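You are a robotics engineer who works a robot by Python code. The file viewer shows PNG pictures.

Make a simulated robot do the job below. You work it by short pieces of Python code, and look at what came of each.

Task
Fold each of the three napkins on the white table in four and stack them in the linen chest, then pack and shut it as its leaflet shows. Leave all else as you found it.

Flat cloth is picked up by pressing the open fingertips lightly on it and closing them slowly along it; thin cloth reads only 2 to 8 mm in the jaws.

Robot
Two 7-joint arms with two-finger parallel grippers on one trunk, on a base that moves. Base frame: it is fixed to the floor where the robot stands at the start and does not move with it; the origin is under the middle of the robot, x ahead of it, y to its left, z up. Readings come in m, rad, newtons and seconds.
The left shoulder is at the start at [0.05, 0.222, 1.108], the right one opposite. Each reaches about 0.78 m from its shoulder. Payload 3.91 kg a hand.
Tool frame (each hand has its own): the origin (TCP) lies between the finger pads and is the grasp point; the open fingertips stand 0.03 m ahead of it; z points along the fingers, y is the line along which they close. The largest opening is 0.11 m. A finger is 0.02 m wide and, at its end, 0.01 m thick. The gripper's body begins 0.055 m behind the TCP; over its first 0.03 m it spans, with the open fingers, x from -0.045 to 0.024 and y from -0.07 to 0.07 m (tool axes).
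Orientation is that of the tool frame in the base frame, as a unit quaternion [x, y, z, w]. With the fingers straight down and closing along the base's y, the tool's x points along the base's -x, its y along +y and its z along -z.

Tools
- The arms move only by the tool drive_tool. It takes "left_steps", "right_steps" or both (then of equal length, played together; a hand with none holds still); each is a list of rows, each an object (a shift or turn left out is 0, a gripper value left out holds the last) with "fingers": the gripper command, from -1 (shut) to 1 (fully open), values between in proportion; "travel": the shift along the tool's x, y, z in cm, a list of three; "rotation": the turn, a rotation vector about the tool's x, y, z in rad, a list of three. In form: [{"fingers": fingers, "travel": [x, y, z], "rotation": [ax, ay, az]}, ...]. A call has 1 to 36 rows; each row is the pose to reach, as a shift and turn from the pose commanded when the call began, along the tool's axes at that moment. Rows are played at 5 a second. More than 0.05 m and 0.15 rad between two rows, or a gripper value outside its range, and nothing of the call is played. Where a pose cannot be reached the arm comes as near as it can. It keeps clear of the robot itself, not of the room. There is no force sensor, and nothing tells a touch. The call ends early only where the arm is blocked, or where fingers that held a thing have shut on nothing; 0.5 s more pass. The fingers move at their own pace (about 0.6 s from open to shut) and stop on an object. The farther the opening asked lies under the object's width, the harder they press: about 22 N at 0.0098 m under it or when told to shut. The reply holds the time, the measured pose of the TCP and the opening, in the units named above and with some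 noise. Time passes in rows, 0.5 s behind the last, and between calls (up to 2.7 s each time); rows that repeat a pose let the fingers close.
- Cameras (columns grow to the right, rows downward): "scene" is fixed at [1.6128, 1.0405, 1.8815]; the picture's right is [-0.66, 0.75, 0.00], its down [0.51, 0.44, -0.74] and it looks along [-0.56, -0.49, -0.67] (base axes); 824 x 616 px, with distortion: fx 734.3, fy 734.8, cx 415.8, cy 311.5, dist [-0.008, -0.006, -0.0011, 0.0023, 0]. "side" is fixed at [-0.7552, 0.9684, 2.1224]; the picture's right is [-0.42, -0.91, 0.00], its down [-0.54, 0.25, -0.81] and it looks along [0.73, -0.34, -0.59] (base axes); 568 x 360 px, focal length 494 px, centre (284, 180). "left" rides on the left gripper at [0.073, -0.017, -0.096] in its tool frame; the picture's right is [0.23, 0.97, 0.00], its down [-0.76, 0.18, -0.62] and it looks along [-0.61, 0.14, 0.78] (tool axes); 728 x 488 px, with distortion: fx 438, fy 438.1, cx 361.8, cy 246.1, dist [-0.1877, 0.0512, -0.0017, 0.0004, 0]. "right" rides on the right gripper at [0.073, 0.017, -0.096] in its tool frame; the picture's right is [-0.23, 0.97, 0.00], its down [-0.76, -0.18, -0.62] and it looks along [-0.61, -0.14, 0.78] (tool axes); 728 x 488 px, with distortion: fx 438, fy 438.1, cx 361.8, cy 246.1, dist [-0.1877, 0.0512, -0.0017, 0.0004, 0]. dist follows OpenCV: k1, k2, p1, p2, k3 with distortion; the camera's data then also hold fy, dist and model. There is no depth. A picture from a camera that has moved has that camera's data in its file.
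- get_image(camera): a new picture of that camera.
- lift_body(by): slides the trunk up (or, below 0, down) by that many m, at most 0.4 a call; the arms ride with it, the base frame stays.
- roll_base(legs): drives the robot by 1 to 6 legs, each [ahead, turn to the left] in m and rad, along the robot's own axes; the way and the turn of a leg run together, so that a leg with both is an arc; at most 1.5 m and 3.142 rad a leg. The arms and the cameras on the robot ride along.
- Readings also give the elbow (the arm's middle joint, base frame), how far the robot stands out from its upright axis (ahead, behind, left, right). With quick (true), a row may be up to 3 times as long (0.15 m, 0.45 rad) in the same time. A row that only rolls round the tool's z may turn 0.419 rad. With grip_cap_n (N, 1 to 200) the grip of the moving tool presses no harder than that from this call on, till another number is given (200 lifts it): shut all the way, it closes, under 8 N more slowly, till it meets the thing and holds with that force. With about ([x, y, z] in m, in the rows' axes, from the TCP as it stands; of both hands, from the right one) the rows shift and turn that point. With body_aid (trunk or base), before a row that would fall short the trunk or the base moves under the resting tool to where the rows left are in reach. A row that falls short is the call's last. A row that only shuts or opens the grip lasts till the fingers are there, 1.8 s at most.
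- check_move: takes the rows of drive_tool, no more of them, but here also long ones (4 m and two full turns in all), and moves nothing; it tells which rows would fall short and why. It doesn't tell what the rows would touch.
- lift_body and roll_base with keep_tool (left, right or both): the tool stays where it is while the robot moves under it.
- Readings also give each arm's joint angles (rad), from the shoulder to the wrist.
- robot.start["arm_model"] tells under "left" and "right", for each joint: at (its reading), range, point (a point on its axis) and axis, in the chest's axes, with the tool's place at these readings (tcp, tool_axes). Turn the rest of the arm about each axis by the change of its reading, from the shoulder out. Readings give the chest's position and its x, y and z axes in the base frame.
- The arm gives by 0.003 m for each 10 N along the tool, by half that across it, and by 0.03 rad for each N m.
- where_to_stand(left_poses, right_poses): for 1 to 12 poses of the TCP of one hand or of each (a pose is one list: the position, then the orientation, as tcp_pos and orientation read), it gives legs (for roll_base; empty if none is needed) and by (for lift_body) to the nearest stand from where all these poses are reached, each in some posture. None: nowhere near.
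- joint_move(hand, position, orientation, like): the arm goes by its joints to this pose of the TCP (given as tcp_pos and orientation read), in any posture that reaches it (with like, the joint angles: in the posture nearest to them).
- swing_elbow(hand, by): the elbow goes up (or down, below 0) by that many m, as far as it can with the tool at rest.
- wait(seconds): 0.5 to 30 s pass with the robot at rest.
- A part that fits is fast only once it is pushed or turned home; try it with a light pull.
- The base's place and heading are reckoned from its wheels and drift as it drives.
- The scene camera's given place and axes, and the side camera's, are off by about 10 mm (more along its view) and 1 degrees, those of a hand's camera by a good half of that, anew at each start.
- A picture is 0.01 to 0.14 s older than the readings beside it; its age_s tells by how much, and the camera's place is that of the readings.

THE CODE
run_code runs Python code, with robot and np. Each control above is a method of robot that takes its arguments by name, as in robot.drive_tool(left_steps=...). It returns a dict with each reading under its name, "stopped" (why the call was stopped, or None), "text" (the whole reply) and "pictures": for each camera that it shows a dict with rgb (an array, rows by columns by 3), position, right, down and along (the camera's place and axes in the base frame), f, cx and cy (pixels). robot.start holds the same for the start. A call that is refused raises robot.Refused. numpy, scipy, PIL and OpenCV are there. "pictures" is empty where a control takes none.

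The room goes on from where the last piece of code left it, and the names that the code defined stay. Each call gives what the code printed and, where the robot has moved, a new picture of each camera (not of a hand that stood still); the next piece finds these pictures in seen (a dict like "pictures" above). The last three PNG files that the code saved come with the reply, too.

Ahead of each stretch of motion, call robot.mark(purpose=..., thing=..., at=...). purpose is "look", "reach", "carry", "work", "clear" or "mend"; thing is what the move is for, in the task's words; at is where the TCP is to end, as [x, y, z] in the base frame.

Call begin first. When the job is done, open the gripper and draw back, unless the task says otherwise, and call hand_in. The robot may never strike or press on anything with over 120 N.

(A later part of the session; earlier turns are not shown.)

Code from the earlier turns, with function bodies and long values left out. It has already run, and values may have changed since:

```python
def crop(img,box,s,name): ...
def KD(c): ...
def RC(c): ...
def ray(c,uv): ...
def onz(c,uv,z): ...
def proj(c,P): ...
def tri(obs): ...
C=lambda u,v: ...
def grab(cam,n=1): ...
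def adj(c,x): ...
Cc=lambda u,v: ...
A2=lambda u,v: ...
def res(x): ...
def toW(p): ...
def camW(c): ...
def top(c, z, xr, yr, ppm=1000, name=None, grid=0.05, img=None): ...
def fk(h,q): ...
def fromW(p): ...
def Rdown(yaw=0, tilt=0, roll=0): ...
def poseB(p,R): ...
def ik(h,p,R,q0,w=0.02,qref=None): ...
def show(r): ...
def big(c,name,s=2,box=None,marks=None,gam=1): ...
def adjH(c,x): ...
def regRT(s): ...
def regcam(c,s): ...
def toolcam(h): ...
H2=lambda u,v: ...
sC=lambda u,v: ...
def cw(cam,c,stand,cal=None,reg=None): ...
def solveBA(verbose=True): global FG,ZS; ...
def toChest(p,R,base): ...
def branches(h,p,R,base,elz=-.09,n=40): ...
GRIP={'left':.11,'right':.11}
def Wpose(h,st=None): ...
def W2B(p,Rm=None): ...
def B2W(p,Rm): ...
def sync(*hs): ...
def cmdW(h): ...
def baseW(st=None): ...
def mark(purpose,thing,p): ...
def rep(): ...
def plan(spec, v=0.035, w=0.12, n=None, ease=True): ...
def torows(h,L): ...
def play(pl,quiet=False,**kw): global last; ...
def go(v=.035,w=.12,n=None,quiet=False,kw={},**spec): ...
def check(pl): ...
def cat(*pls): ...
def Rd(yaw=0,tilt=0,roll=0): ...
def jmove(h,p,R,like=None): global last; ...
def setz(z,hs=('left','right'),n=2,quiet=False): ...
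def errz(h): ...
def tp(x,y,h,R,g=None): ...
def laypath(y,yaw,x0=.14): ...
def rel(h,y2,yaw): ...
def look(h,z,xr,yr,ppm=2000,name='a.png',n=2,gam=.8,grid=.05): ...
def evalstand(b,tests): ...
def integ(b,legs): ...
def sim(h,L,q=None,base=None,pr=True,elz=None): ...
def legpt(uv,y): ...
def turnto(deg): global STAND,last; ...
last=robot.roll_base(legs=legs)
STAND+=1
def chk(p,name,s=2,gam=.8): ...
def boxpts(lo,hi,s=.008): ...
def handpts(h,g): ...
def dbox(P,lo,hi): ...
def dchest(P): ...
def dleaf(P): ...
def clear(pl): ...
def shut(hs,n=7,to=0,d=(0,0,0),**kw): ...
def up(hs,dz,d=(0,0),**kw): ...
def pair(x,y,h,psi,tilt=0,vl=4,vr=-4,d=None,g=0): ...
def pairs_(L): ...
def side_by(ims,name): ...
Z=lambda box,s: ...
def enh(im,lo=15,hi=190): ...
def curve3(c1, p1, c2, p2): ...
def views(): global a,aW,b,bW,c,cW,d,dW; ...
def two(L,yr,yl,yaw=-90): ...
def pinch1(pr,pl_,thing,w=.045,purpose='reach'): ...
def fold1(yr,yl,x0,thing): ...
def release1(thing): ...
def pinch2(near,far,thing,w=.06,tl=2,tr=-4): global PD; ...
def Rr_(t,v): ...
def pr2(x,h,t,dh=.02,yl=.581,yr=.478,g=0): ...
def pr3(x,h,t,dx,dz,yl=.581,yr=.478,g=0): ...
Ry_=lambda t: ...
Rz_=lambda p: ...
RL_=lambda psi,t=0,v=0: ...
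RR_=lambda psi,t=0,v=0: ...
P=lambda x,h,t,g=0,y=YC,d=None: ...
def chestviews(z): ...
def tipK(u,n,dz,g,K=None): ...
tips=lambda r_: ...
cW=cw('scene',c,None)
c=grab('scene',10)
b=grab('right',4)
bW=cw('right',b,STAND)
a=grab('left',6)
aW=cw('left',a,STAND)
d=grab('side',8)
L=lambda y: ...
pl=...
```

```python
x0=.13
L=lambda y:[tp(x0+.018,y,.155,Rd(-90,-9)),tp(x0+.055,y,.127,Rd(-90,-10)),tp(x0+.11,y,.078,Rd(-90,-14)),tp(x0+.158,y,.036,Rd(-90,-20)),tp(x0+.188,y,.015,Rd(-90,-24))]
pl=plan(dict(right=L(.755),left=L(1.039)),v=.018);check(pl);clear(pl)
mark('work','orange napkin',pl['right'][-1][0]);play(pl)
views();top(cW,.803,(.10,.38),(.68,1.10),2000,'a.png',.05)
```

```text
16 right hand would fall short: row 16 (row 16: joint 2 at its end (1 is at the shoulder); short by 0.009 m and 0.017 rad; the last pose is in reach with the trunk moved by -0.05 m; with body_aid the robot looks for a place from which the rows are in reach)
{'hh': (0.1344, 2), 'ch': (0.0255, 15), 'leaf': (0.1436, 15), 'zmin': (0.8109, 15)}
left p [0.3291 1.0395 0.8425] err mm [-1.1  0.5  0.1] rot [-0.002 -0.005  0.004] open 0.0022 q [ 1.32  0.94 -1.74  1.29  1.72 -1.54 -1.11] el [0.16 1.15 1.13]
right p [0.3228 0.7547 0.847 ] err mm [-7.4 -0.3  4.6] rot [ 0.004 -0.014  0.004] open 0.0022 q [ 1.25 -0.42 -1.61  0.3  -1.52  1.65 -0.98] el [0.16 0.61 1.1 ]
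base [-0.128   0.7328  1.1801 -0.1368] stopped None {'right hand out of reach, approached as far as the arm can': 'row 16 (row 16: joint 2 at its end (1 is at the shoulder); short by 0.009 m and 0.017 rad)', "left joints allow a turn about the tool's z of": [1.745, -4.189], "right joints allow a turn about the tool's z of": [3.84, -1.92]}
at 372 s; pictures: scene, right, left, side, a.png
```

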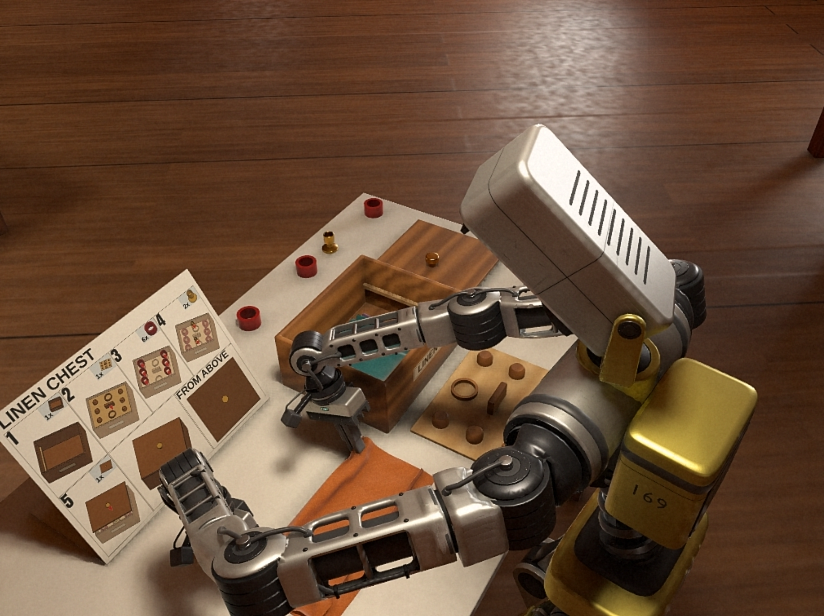

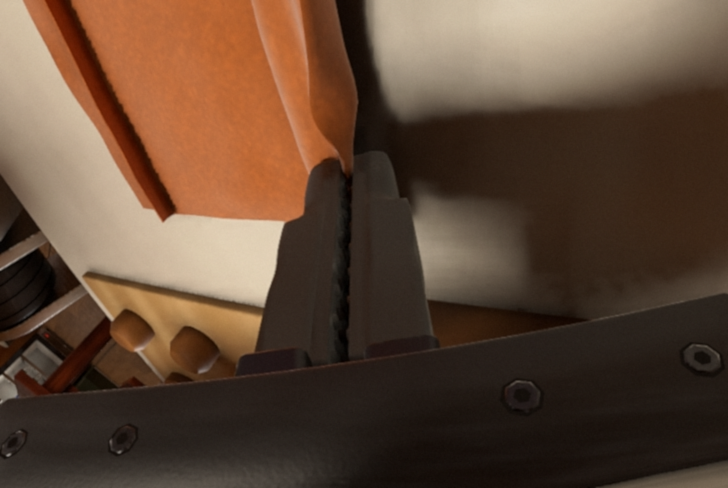

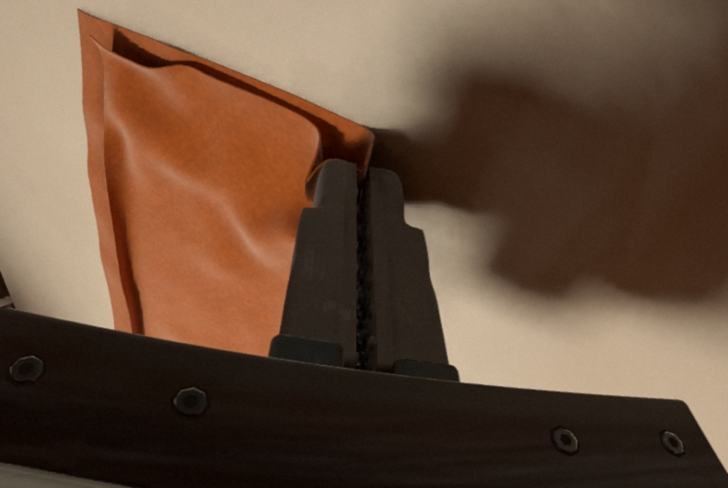

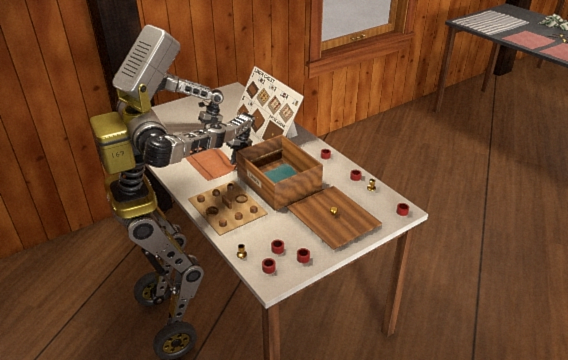

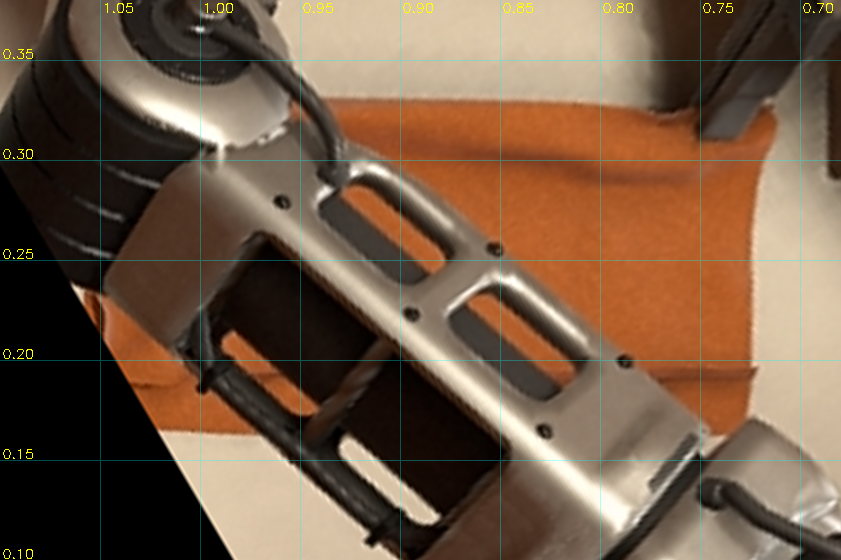

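```python
sync('right')
tr=tips((*cmdW('right'),0));tl=tips((*cmdW('left'),0));print(tr,tl)
pl=plan(dict(right=[tp(.318,.755,.02,Rd(-90,-19),.02),tp(.328,.757,.033,Rd(-90,-15),.035),tp(.333,.765,.085,Rd(-95,-10),.04),((.29,.78,.99),Rd(-120),.06)],
 left=[tp(.324,1.039,.018,Rd(-90,-24),.02),tp(.334,1.039,.031,Rd(-90,-24),.035),tp(.335,1.039,.085,Rd(-90,-18),.06),((.235,1.03,1.0),Rd(-90),.11)]),v=[.004,.008,.025,.04]);check(pl);clear(pl)
```

```text
[0.311  0.7548 0.8194] [0.318 1.039 0.815]
11 every row is in reach
{'hh': (0.1156, 9), 'ch': (0.0264, 0), 'leaf': (0.136, 3), 'zmin': (0.8098, 1)}
at 372 s; pictures: scene, side
```

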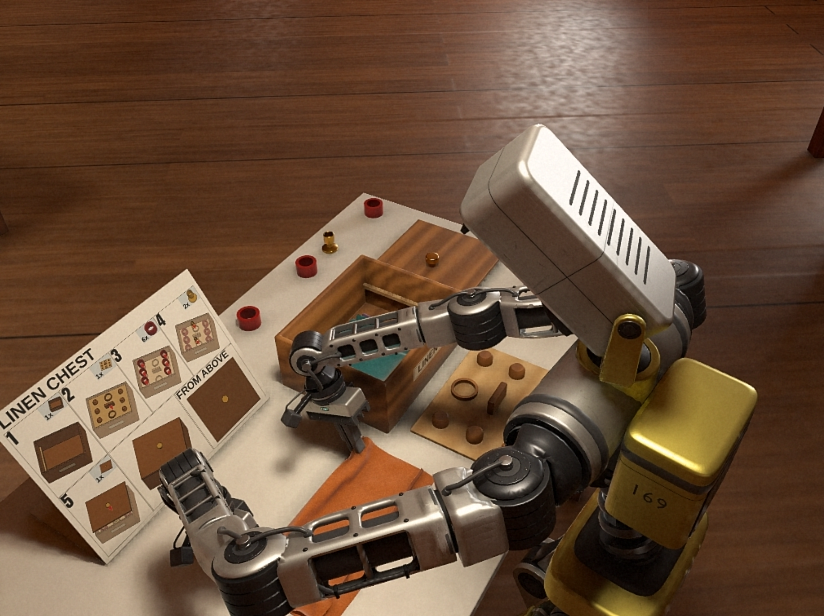

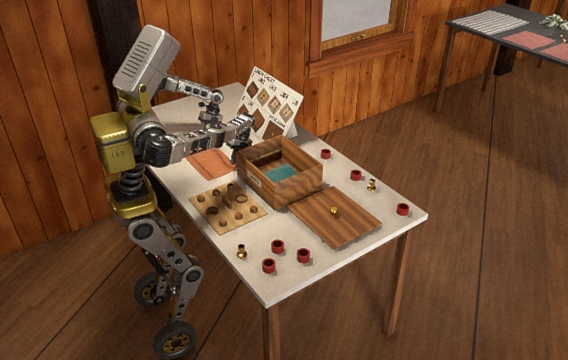

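```python
pl=plan(dict(right=[tp(.318,.755,.02,Rd(-90,-19),.02),tp(.328,.757,.033,Rd(-90,-15),.035),tp(.333,.762,.085,Rd(-95,-10),.04),((.305,.71,1.005),Rd(-125),.06)],
 left=[tp(.324,1.039,.018,Rd(-90,-24),.02),tp(.334,1.039,.031,Rd(-90,-24),.035),tp(.335,1.033,.085,Rd(-90,-18),.06),((.295,.96,1.0),Rd(-100),.11)]),v=[.004,.008,.025,.04]);check(pl);clear(pl)
mark('clear','orange napkin',pl['right'][-1][0]);play(pl,quiet=True)
mark('reach','orange napkin',(.30,.82,1.0));turnto(7.5)
views();top(cW,.803,(.10,.38),(.68,1.10),2000,'a.png',.05)
look('right',.803,(.10,.38),(.68,1.10),2000,'b.png',gam=1);look('left',.803,(.10,.38),(.68,1.10),2000,'c.png',gam=1)
```

```text
12 every row is in reach
{'hh': (0.106, 11), 'ch': (0.0264, 0), 'leaf': (0.1359, 3), 'zmin': (0.8098, 1)}
left p [0.2187 1.0644 1.0003] err mm [0. 0. 0.] rot [0. 0. 0.] open 0.1099 q [ 1.63  1.16 -1.6   2.02  1.6  -1.58 -0.75] el [-0.01  1.24  1.19]
right p [0.2957 0.826  1.0048] err mm [0. 0. 0.] rot [0. 0. 0.] open 0.0611 q [ 1.54  0.13 -1.48  1.47 -1.61  1.66  0.26] el [0.25 0.54 1.17]
base [-0.1277  0.7324  1.1795  0.1362] stopped None {}
at 377 s; pictures: scene, right, left, side, a.png, b.png, c.png
```

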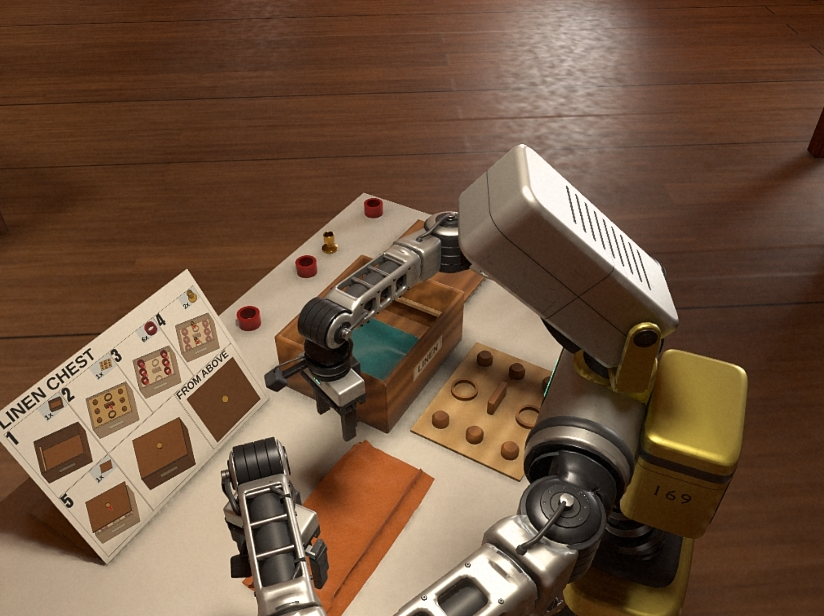

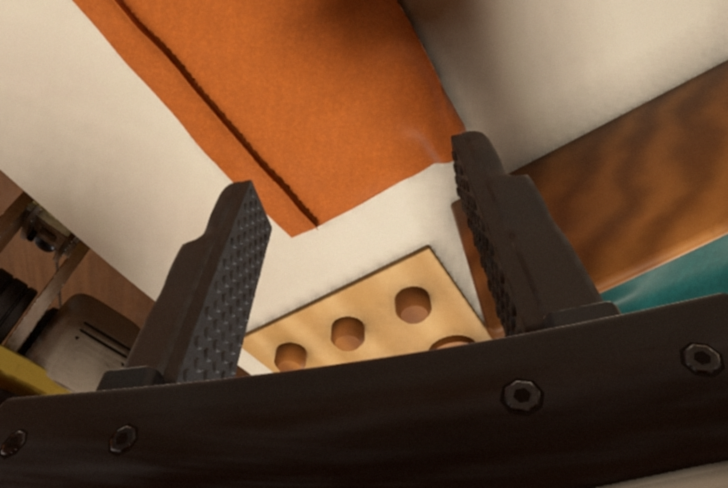

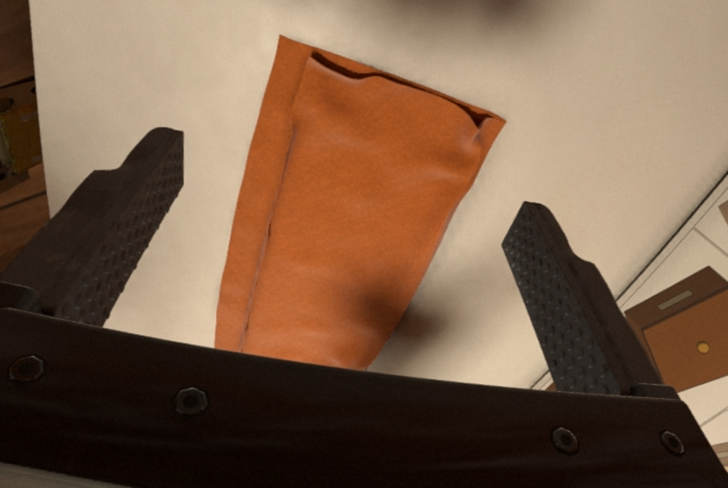

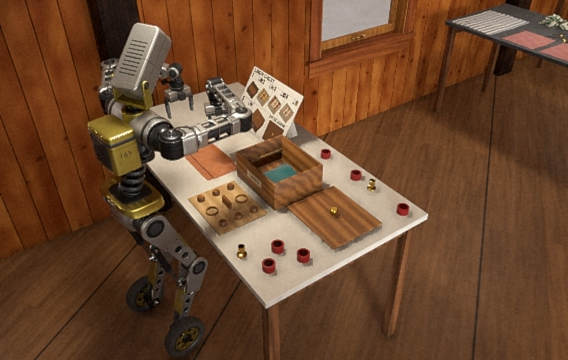

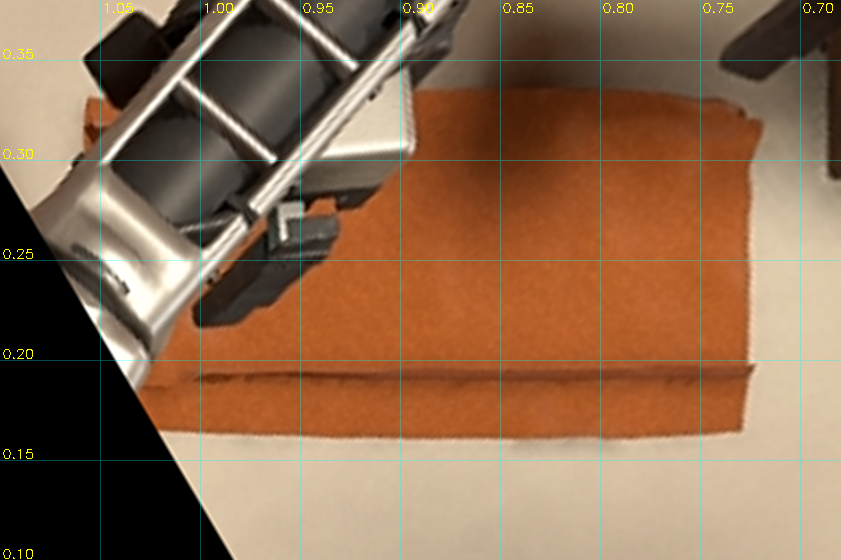

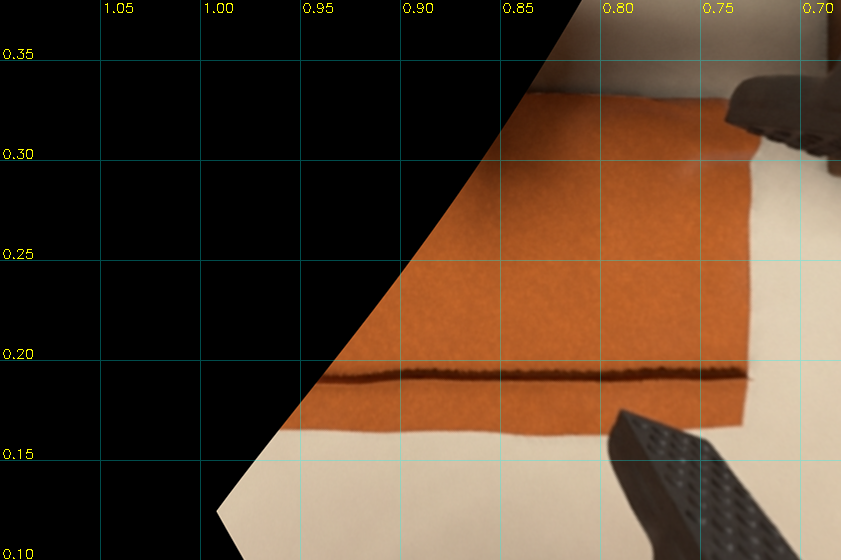

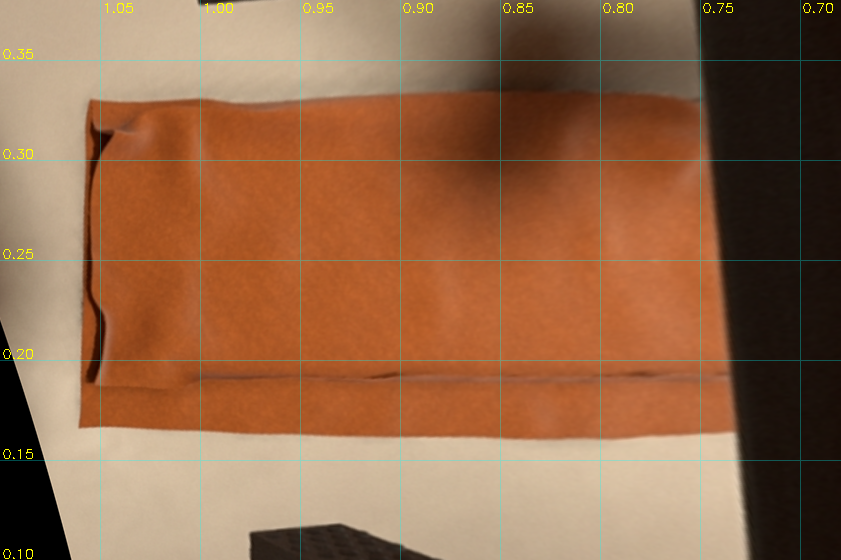

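```python
rep();print(STAND,GRIP)
views()
big(b,'b.png',4,(220,130,380,260),gam=.7);big(c,'s.png',6,(370,440,460,540));big(a,'a.png',3,(200,10,420,360),gam=.7)
print(aW['position'],bW['position'],cW['position'])
```

```text
left p [0.2187 1.0644 1.0003] err mm [0. 0. 0.] rot [0. 0. 0.] open 0.1099 q [ 1.63  1.16 -1.6   2.02  1.6  -1.58 -0.75] el [-0.01  1.24  1.19]
right p [0.2957 0.826  1.0048] err mm [0. 0. 0.] rot [0. 0. 0.] open 0.0611 q [ 1.54  0.13 -1.48  1.47 -1.61  1.66  0.26] el [0.25 0.54 1.17]
base [-0.1277  0.7324  1.1795  0.1362] stopped None {}
9 {'left': np.float64(0.11), 'right': np.float64(0.06)}
[0.1948 1.1338 1.0902] [0.3351 0.8813 1.0939] [-0.2035  1.4171  1.8922]
at 377 s; pictures: b.png, s.png, a.png
```

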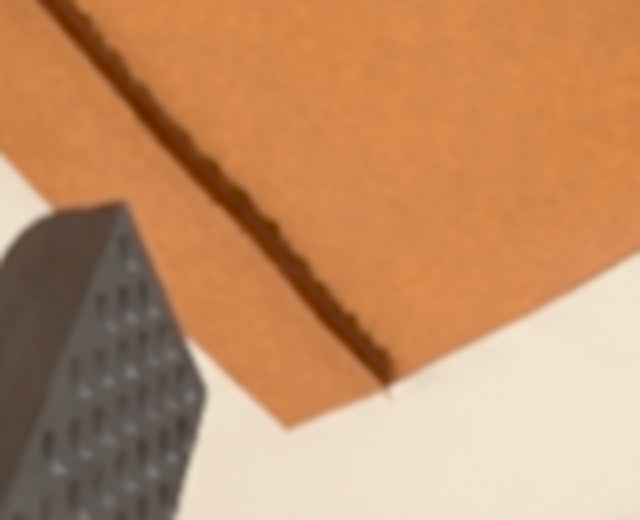

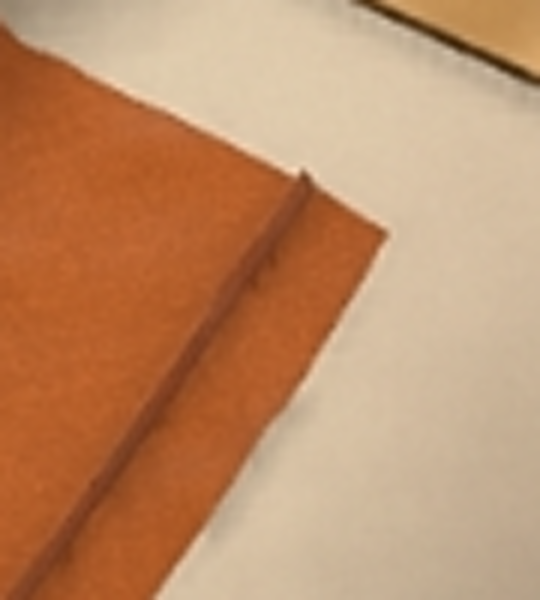

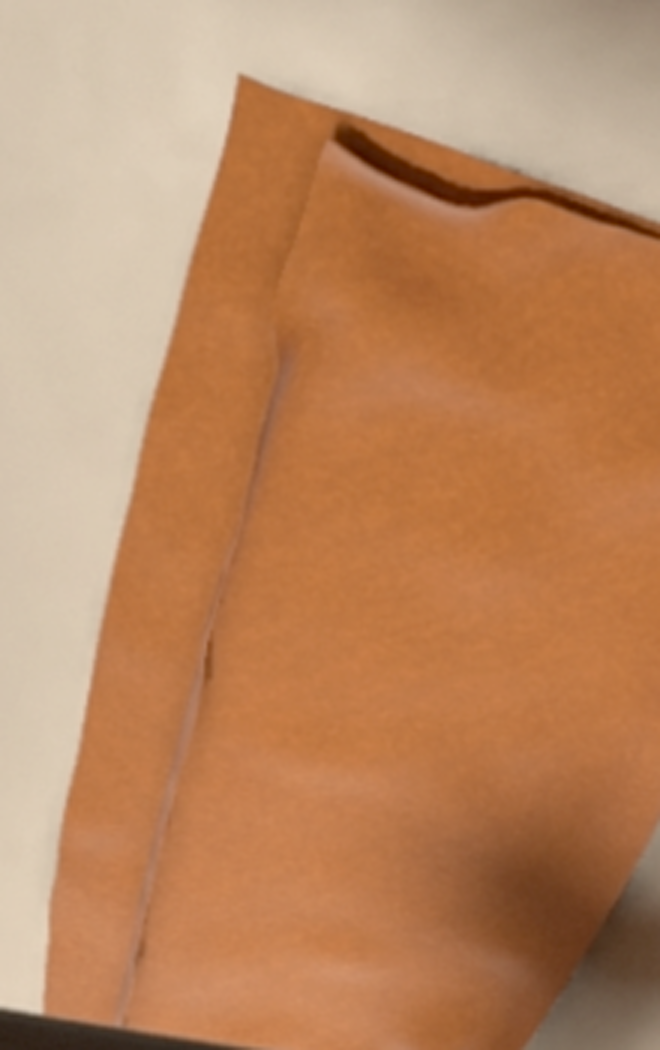

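```python
pl=plan(dict(right=[tp(.2,.79,.05,Rd(-90),.034),tp(.193,.79,.0042,Rd(-90),.034)],left=[tp(.195,.988,.05,Rd(-90),.036),tp(.191,.982,.0042,Rd(-90),.034)]),v=[.032,.014]);check(pl);clear(pl)
mark('mend','orange napkin',pl['right'][-1][0]);play(pl)
views();big(a,'a.png',1.5,gam=.7);big(b,'b.png',1.5,gam=.7)
```

```text
10 every row is in reach
{'hh': (0.0425, 9), 'ch': (0.0649, 4), 'leaf': (0.2718, 0), 'zmin': (0.8042, 9)}
left p [0.191  0.9824 0.8338] err mm [ 0.   0.4 -0.4] rot [ 0.006 -0.005  0.001] open 0.0359 q [ 1.29  0.93 -1.8   2.05  1.18 -1.25 -0.5 ] el [0.04 1.21 1.12]
right p [0.1927 0.7903 0.8334] err mm [-0.3  0.3 -0.8] rot [ 0.     0.    -0.001] open 0.034 q [ 1.24  0.22 -1.77  1.8  -1.95  1.39  0.21] el [0.23 0.51 1.08]
base [-0.1278  0.7327  1.18    0.1382] stopped None {"left joints allow a turn about the tool's z of": [2.618, -3.665], "right joints allow a turn about the tool's z of": [3.316, -3.316]}
at 379 s; pictures: scene, right, left, side, a.png, b.png
```

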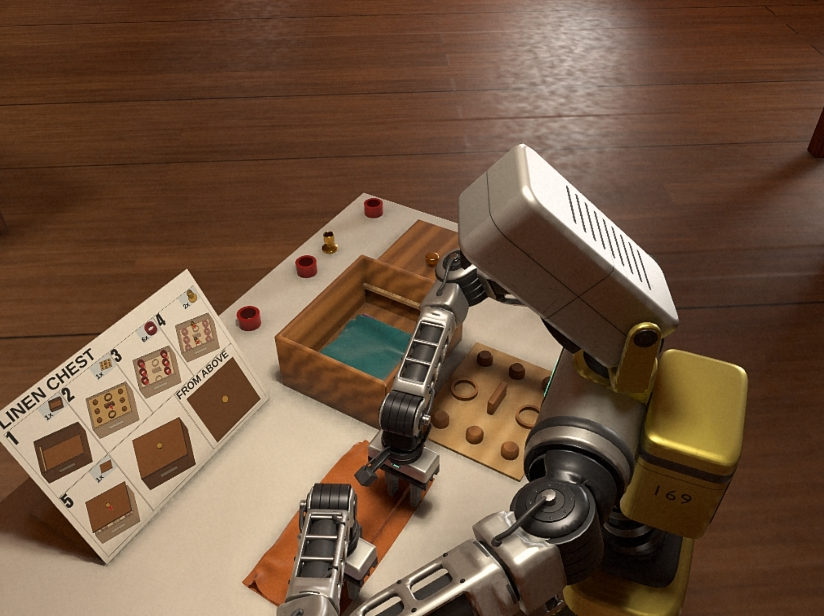

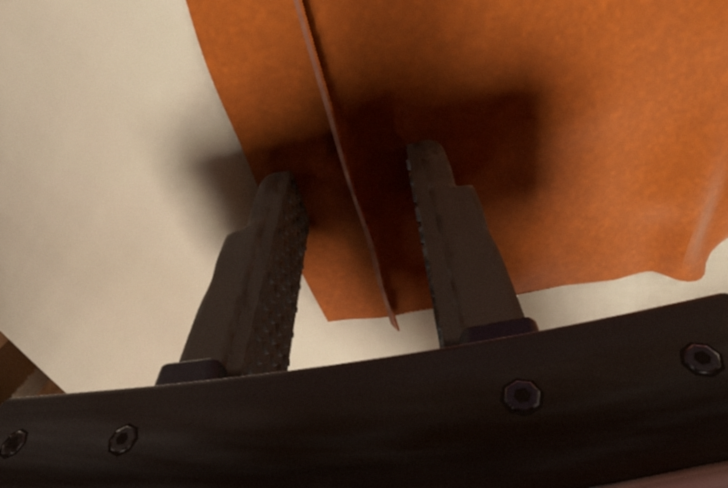

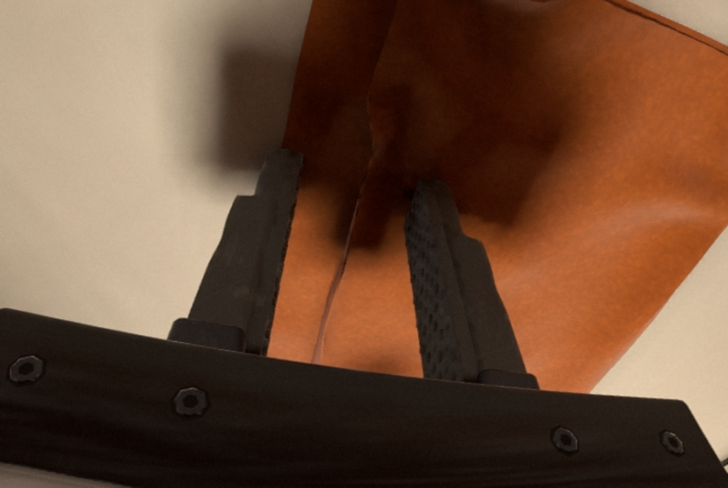

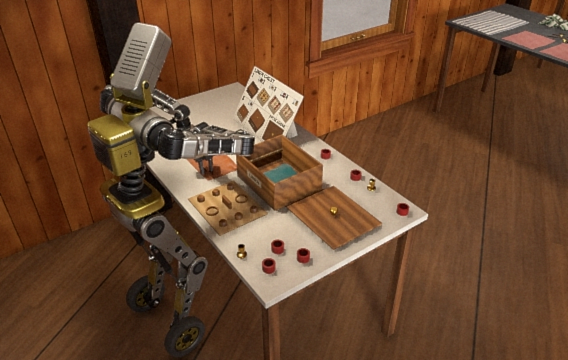

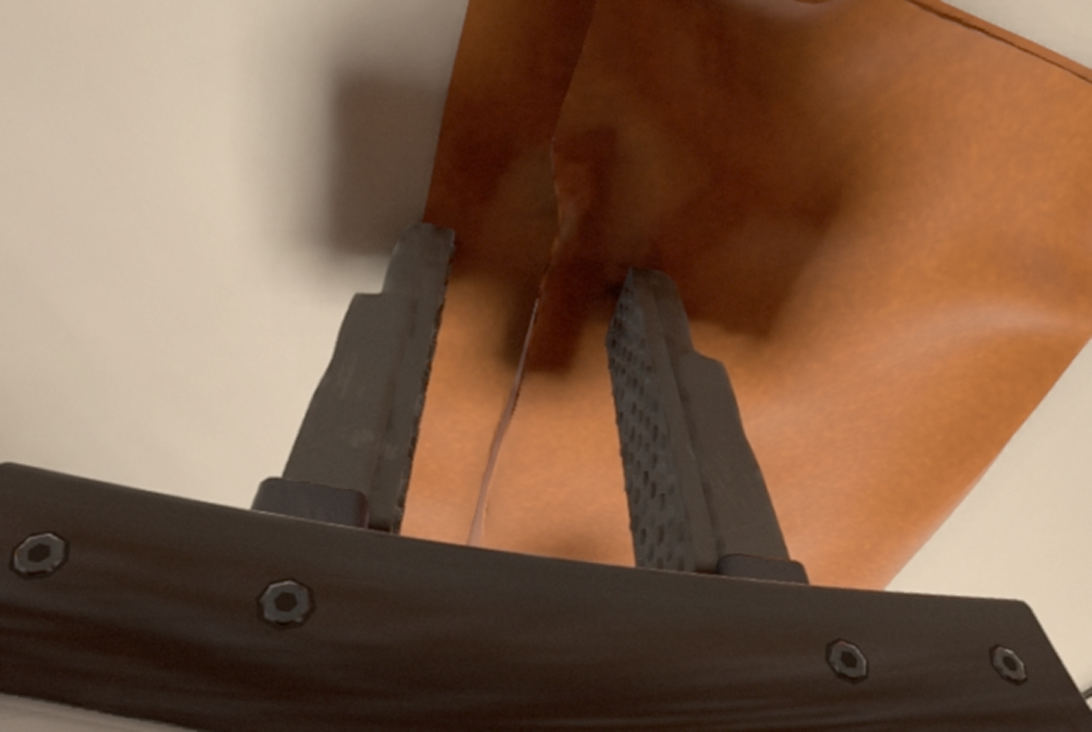

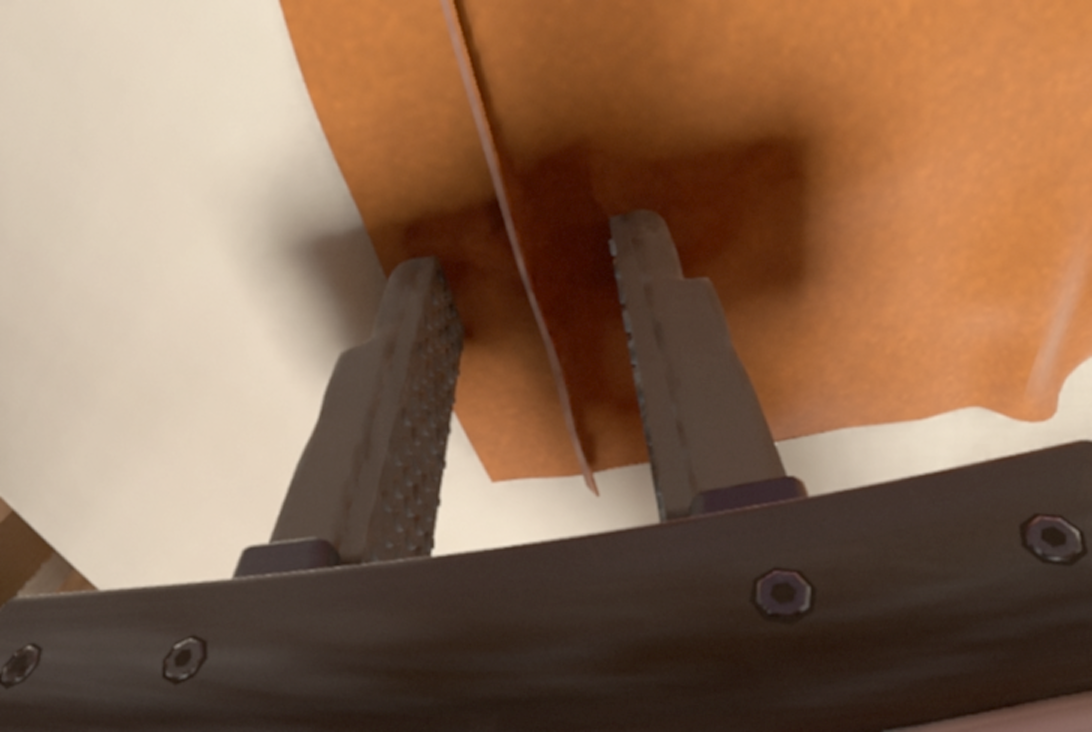

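```python
mark('mend','orange napkin',(.17,.79,.84))
shut(['left','right'],5,d=(-.007,0,0),quiet=True);print(last['left_opening'],last['right_opening'])
pl=plan(dict(right=[tp(.181,.79,.011,Rd(-90,8),0),tp(.171,.79,.011,Rd(-90,22),0)],left=[tp(.179,.982,.011,Rd(-90,8),0),tp(.171,.982,.011,Rd(-90,22),0)]),v=.005,w=.07);check(pl);play(pl)
views();top(cW,.803,(.10,.38),(.68,1.10),2000,'a.png',.05)
look('right',.803,(.10,.38),(.68,.9),2000,'b.png',gam=.8);look('left',.803,(.10,.38),(.85,1.10),2000,'c.png',gam=.8)
```

```text
0.0019 0.0019
7 every row is in reach
left p [0.1596 0.9822 0.8388] err mm [-0.2  0.2 -0. ] rot [ 0.002 -0.003  0.003] open 0.0019 q [ 1.14  1.11 -1.86  2.37  0.53 -1.17 -0.18] el [-0.01  1.23  1.11]
right p [0.1599 0.7904 0.839 ] err mm [0.1 0.4 0.2] rot [ 0.004  0.001 -0.005] open 0.0019 q [ 1.26  0.1  -1.94  2.02 -2.35  1.59  0.63] el [0.23 0.55 1.08]
base [-0.1277  0.7327  1.18    0.1382] stopped None {"left joints allow a turn about the tool's z of": [3.142, -4.712], "right joints allow a turn about the tool's z of": [2.793, -4.014]}
at 382 s; pictures: scene, right, left, side, a.png, b.png, c.png
```

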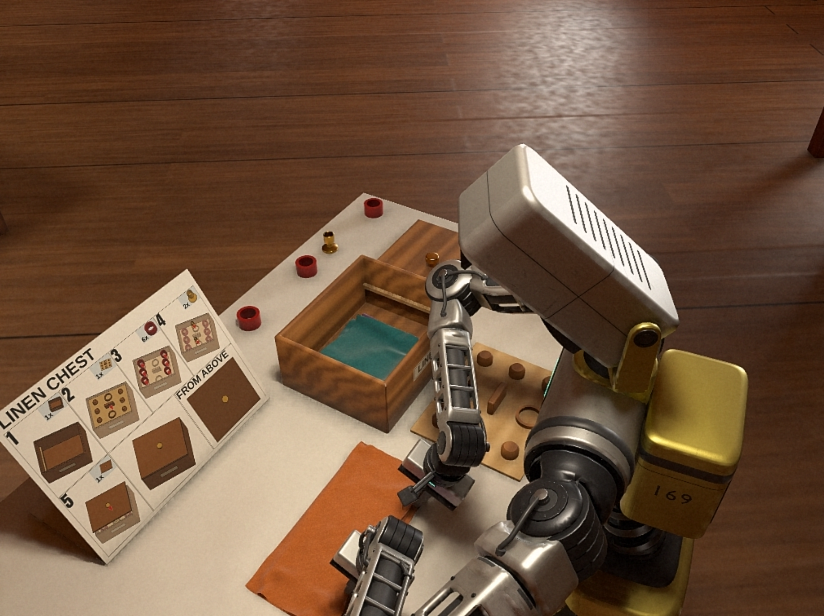

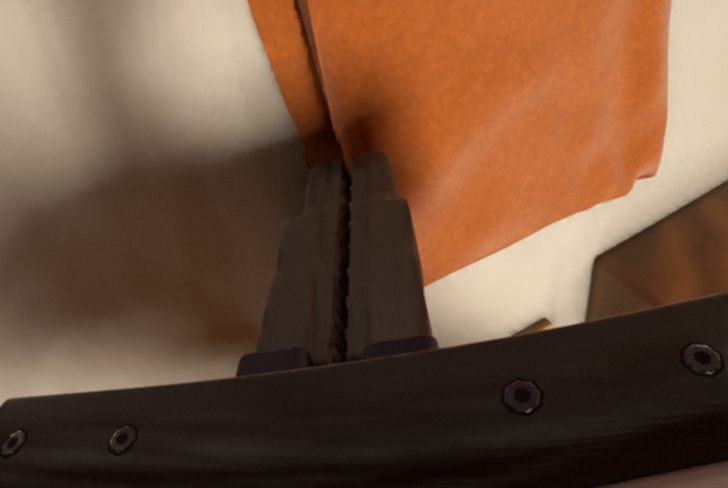

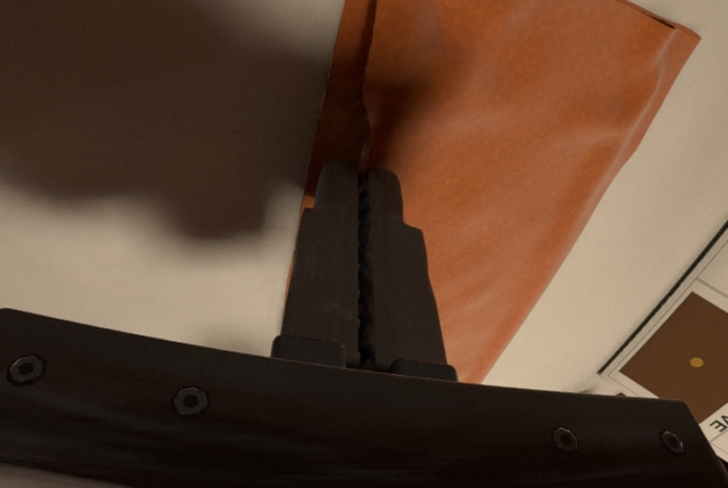

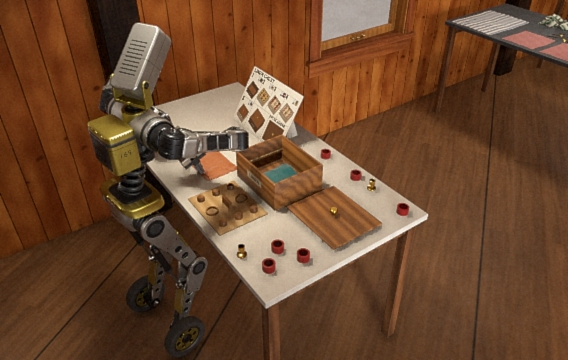

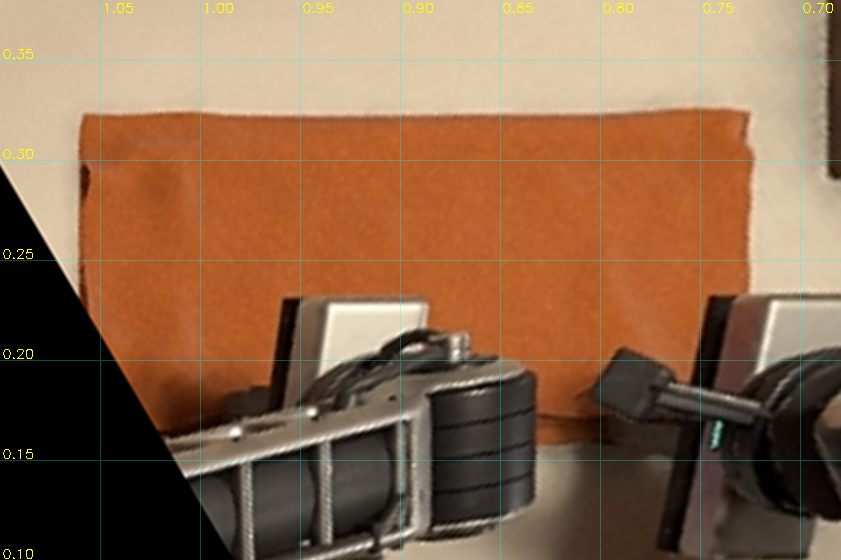

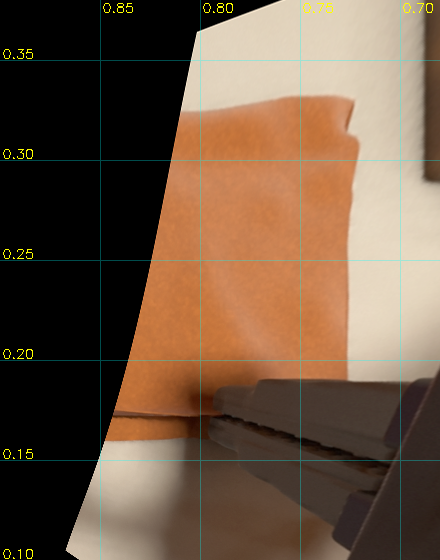

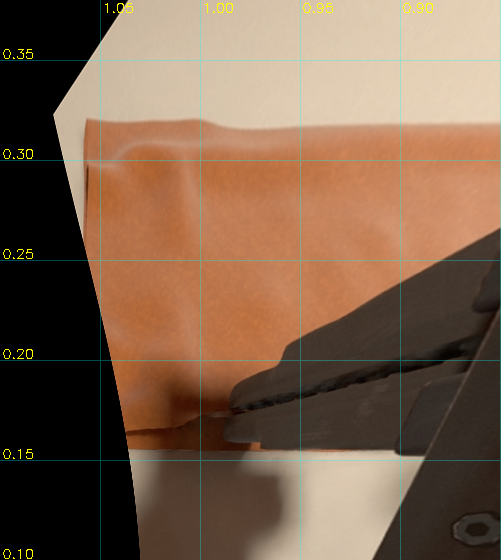

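```python
R_=lambda y:[tp(.164,y,.011,Rd(-90,31),0),tp(.161,y,.013,Rd(-90,31),0)]
pl=plan(dict(right=R_(.79)[:1]+[tp(.160,.79,.0145,Rd(-90,30),.016),tp(.153,.79,.035,Rd(-90,22),.026),tp(.18,.795,.09,Rd(-105,8),.04),tp(.285,.815,.165,Rd(-135,0),.06)],
  left=R_(.982)[:1]+[tp(.160,.982,.0145,Rd(-90,30),.016),tp(.153,.983,.035,Rd(-90,22),.026),tp(.165,1.0,.09,Rd(-88,6),.06),tp(.2,1.03,.17,Rd(-80,0),.1)]),v=[.005,.002,.012,.025,.035]);check(pl);clear(pl)
```

```text
16 every row is in reach
{'hh': (0.0424, 2), 'ch': (0.0978, 13), 'leaf': (0.2678, 15), 'zmin': (0.8048, 3)}
at 382 s; pictures: scene, side
```

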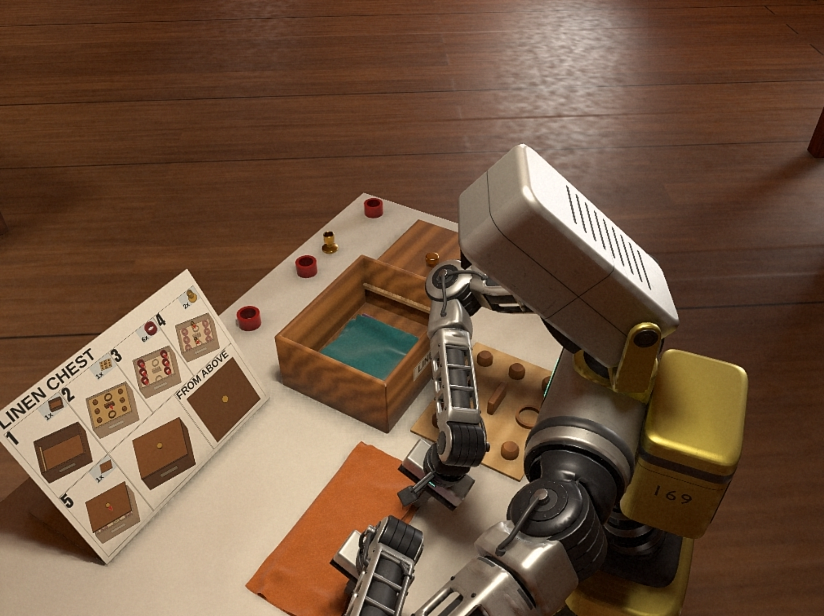

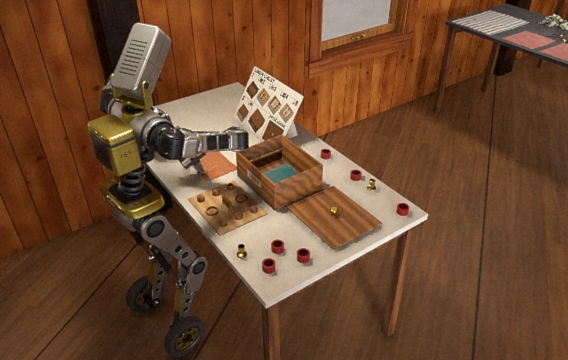

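```python
mark('clear','orange napkin',pl['right'][-1][0]);play(pl)
views();top(cW,.803,(.10,.38),(.68,1.10),2000,'a.png',.05)
look('right',.803,(.10,.38),(.68,1.10),2000,'b.png',gam=1);look('left',.803,(.10,.38),(.68,1.10),2000,'c.png',gam=1)
```

```text
left p [0.1999 1.0302 1.    ] err mm [-0.1  0.2  0. ] rot [-0.002  0.002 -0.004] open 0.1003 q [ 1.59  1.13 -1.55  2.14  1.6  -1.59 -0.53] el [-0.    1.24  1.18]
right p [0.285  0.8158 0.9954] err mm [-0.   0.8  0.4] rot [-0.004  0.002 -0.007] open 0.0603 q [ 1.42  0.15 -1.36  1.55 -1.73  1.75  0.73] el [0.25 0.53 1.14]
base [-0.1278  0.7327  1.1801  0.1382] stopped None {"left joints allow a turn about the tool's z of": [2.443, -3.491], "right joints allow a turn about the tool's z of": [2.269, -3.665]}
at 386 s; pictures: scene, right, left, side, a.png, b.png, c.png
```

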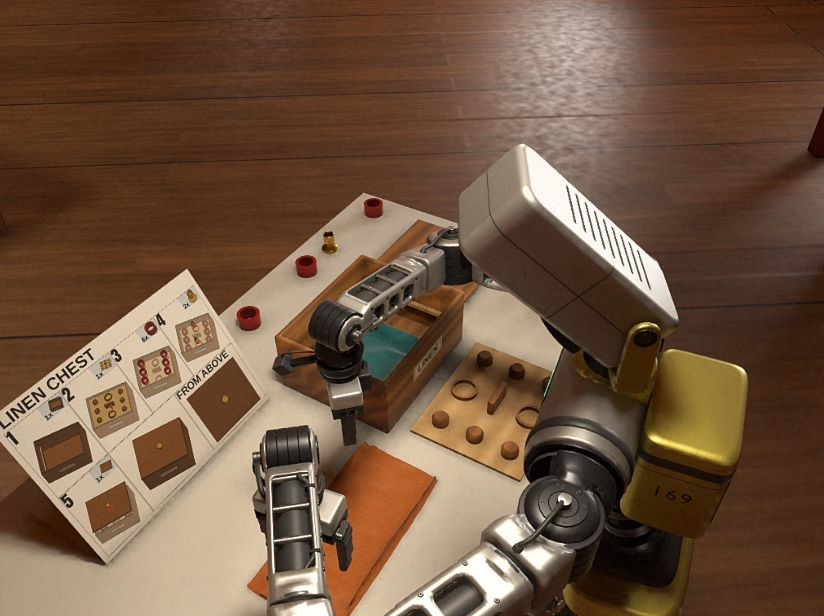

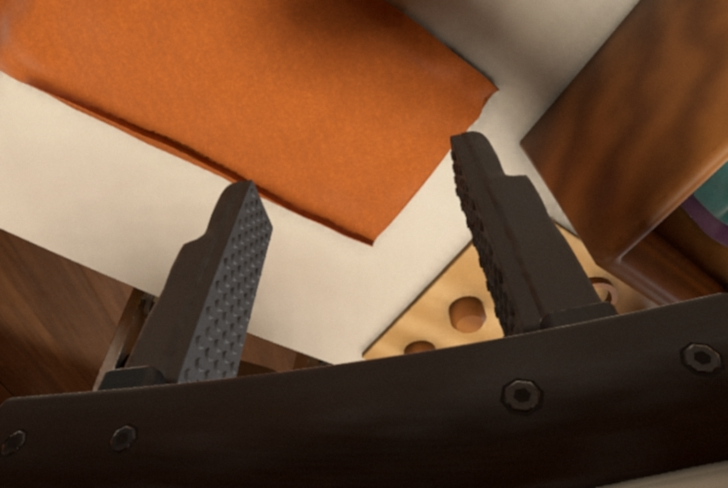

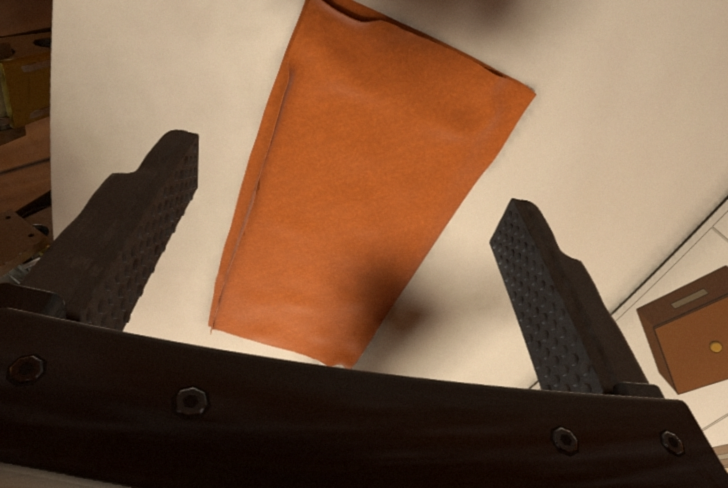

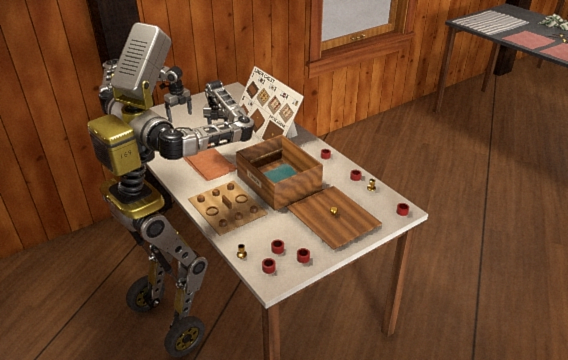

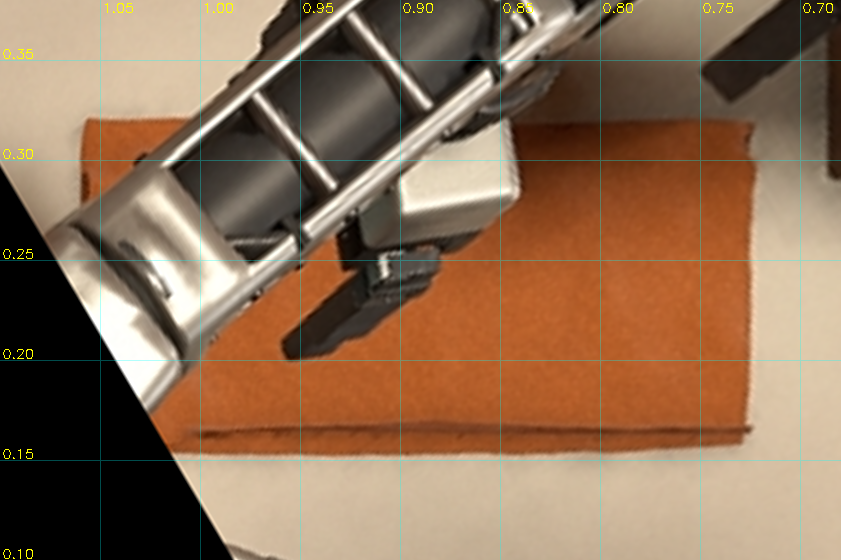

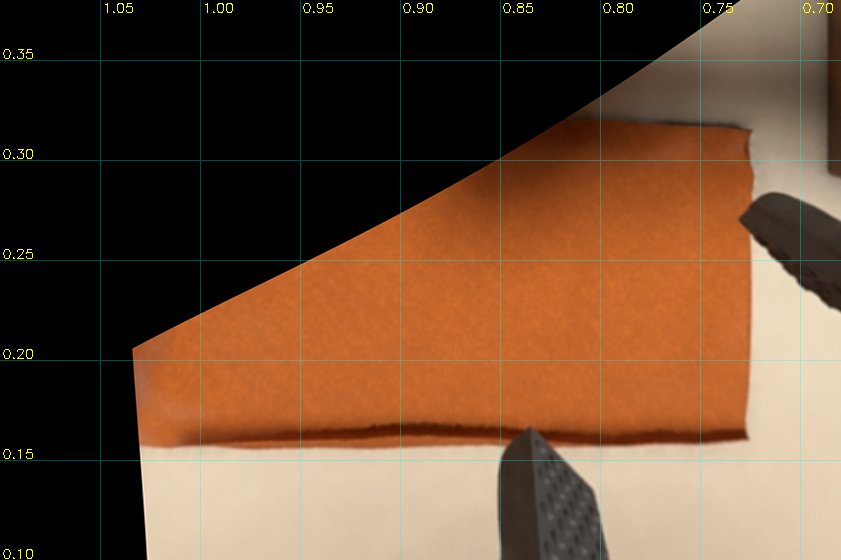

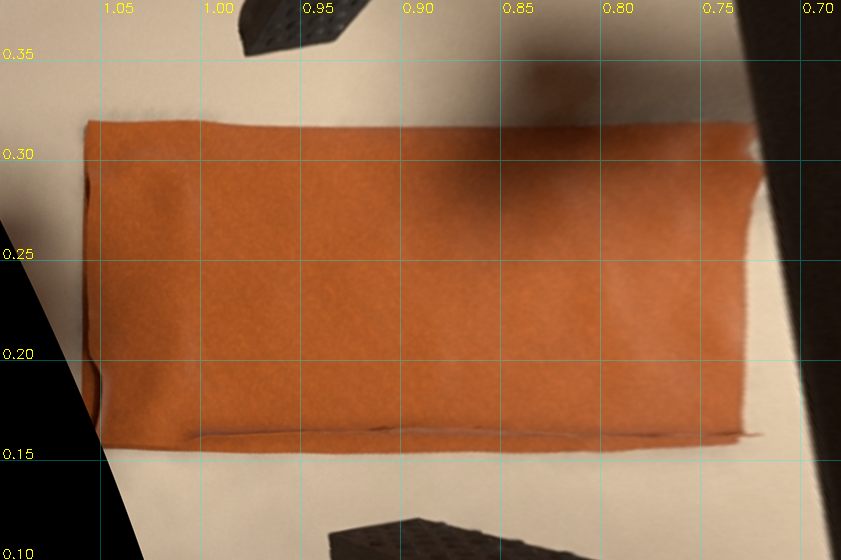

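```python
pinch2((.185,.8975),(.294,.9035),'orange napkin')
views();big(a,'a.png',1.3,gam=.7);big(b,'b.png',1.3,gam=.7)
```

```text
19 every row is in reach
{'hh': (0.0282, 16), 'ch': (0.1035, 0), 'leaf': (0.1706, 18), 'zmin': (0.7995, 18)}
left p [0.1838 0.8973 0.8318] err mm [-0.2 -0.2  1.6] rot [ 0.004 -0.002  0.002] open 0.0596 q [ 1.25  0.68 -1.79  2.07  1.09 -1.33  1.4 ] el [0.09 1.16 1.1 ]
right p [0.2957 0.904  0.8321] err mm [-0.3  0.3  2. ] rot [ 0.002 -0.003 -0.002] open 0.0603 q [ 1.18 -0.22 -1.52  0.87 -1.89  1.45  1.19] el [0.2  0.64 1.07]
base [-0.1285  0.7325  1.1798  0.1382] stopped None {"left joints allow a turn about the tool's z of": [4.712, -1.745], "right joints allow a turn about the tool's z of": [1.92, -4.189]}
left p [0.1954 0.8974 0.832 ] err mm [-0.5 -0.   1. ] rot [-0.    -0.001 -0.   ] open 0.007 q [ 1.25  0.67 -1.78  2.03  1.12 -1.32  1.36] el [0.1  1.16 1.1 ]
right p [0.3075 0.9046 0.8322] err mm [-0.6  1.   1.3] rot [ 0.002 -0.    -0.   ] open 0.003 q [ 1.18 -0.26 -1.52  0.78 -1.88  1.44  1.13] el [0.2  0.65 1.07]
base [-0.1283  0.7325  1.1796  0.1382] stopped None {"left joints allow a turn about the tool's z of": [4.538, -1.745], "right joints allow a turn about the tool's z of": [1.92, -4.014]}
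at 393 s; pictures: scene, right, left, side, a.png, b.png
```

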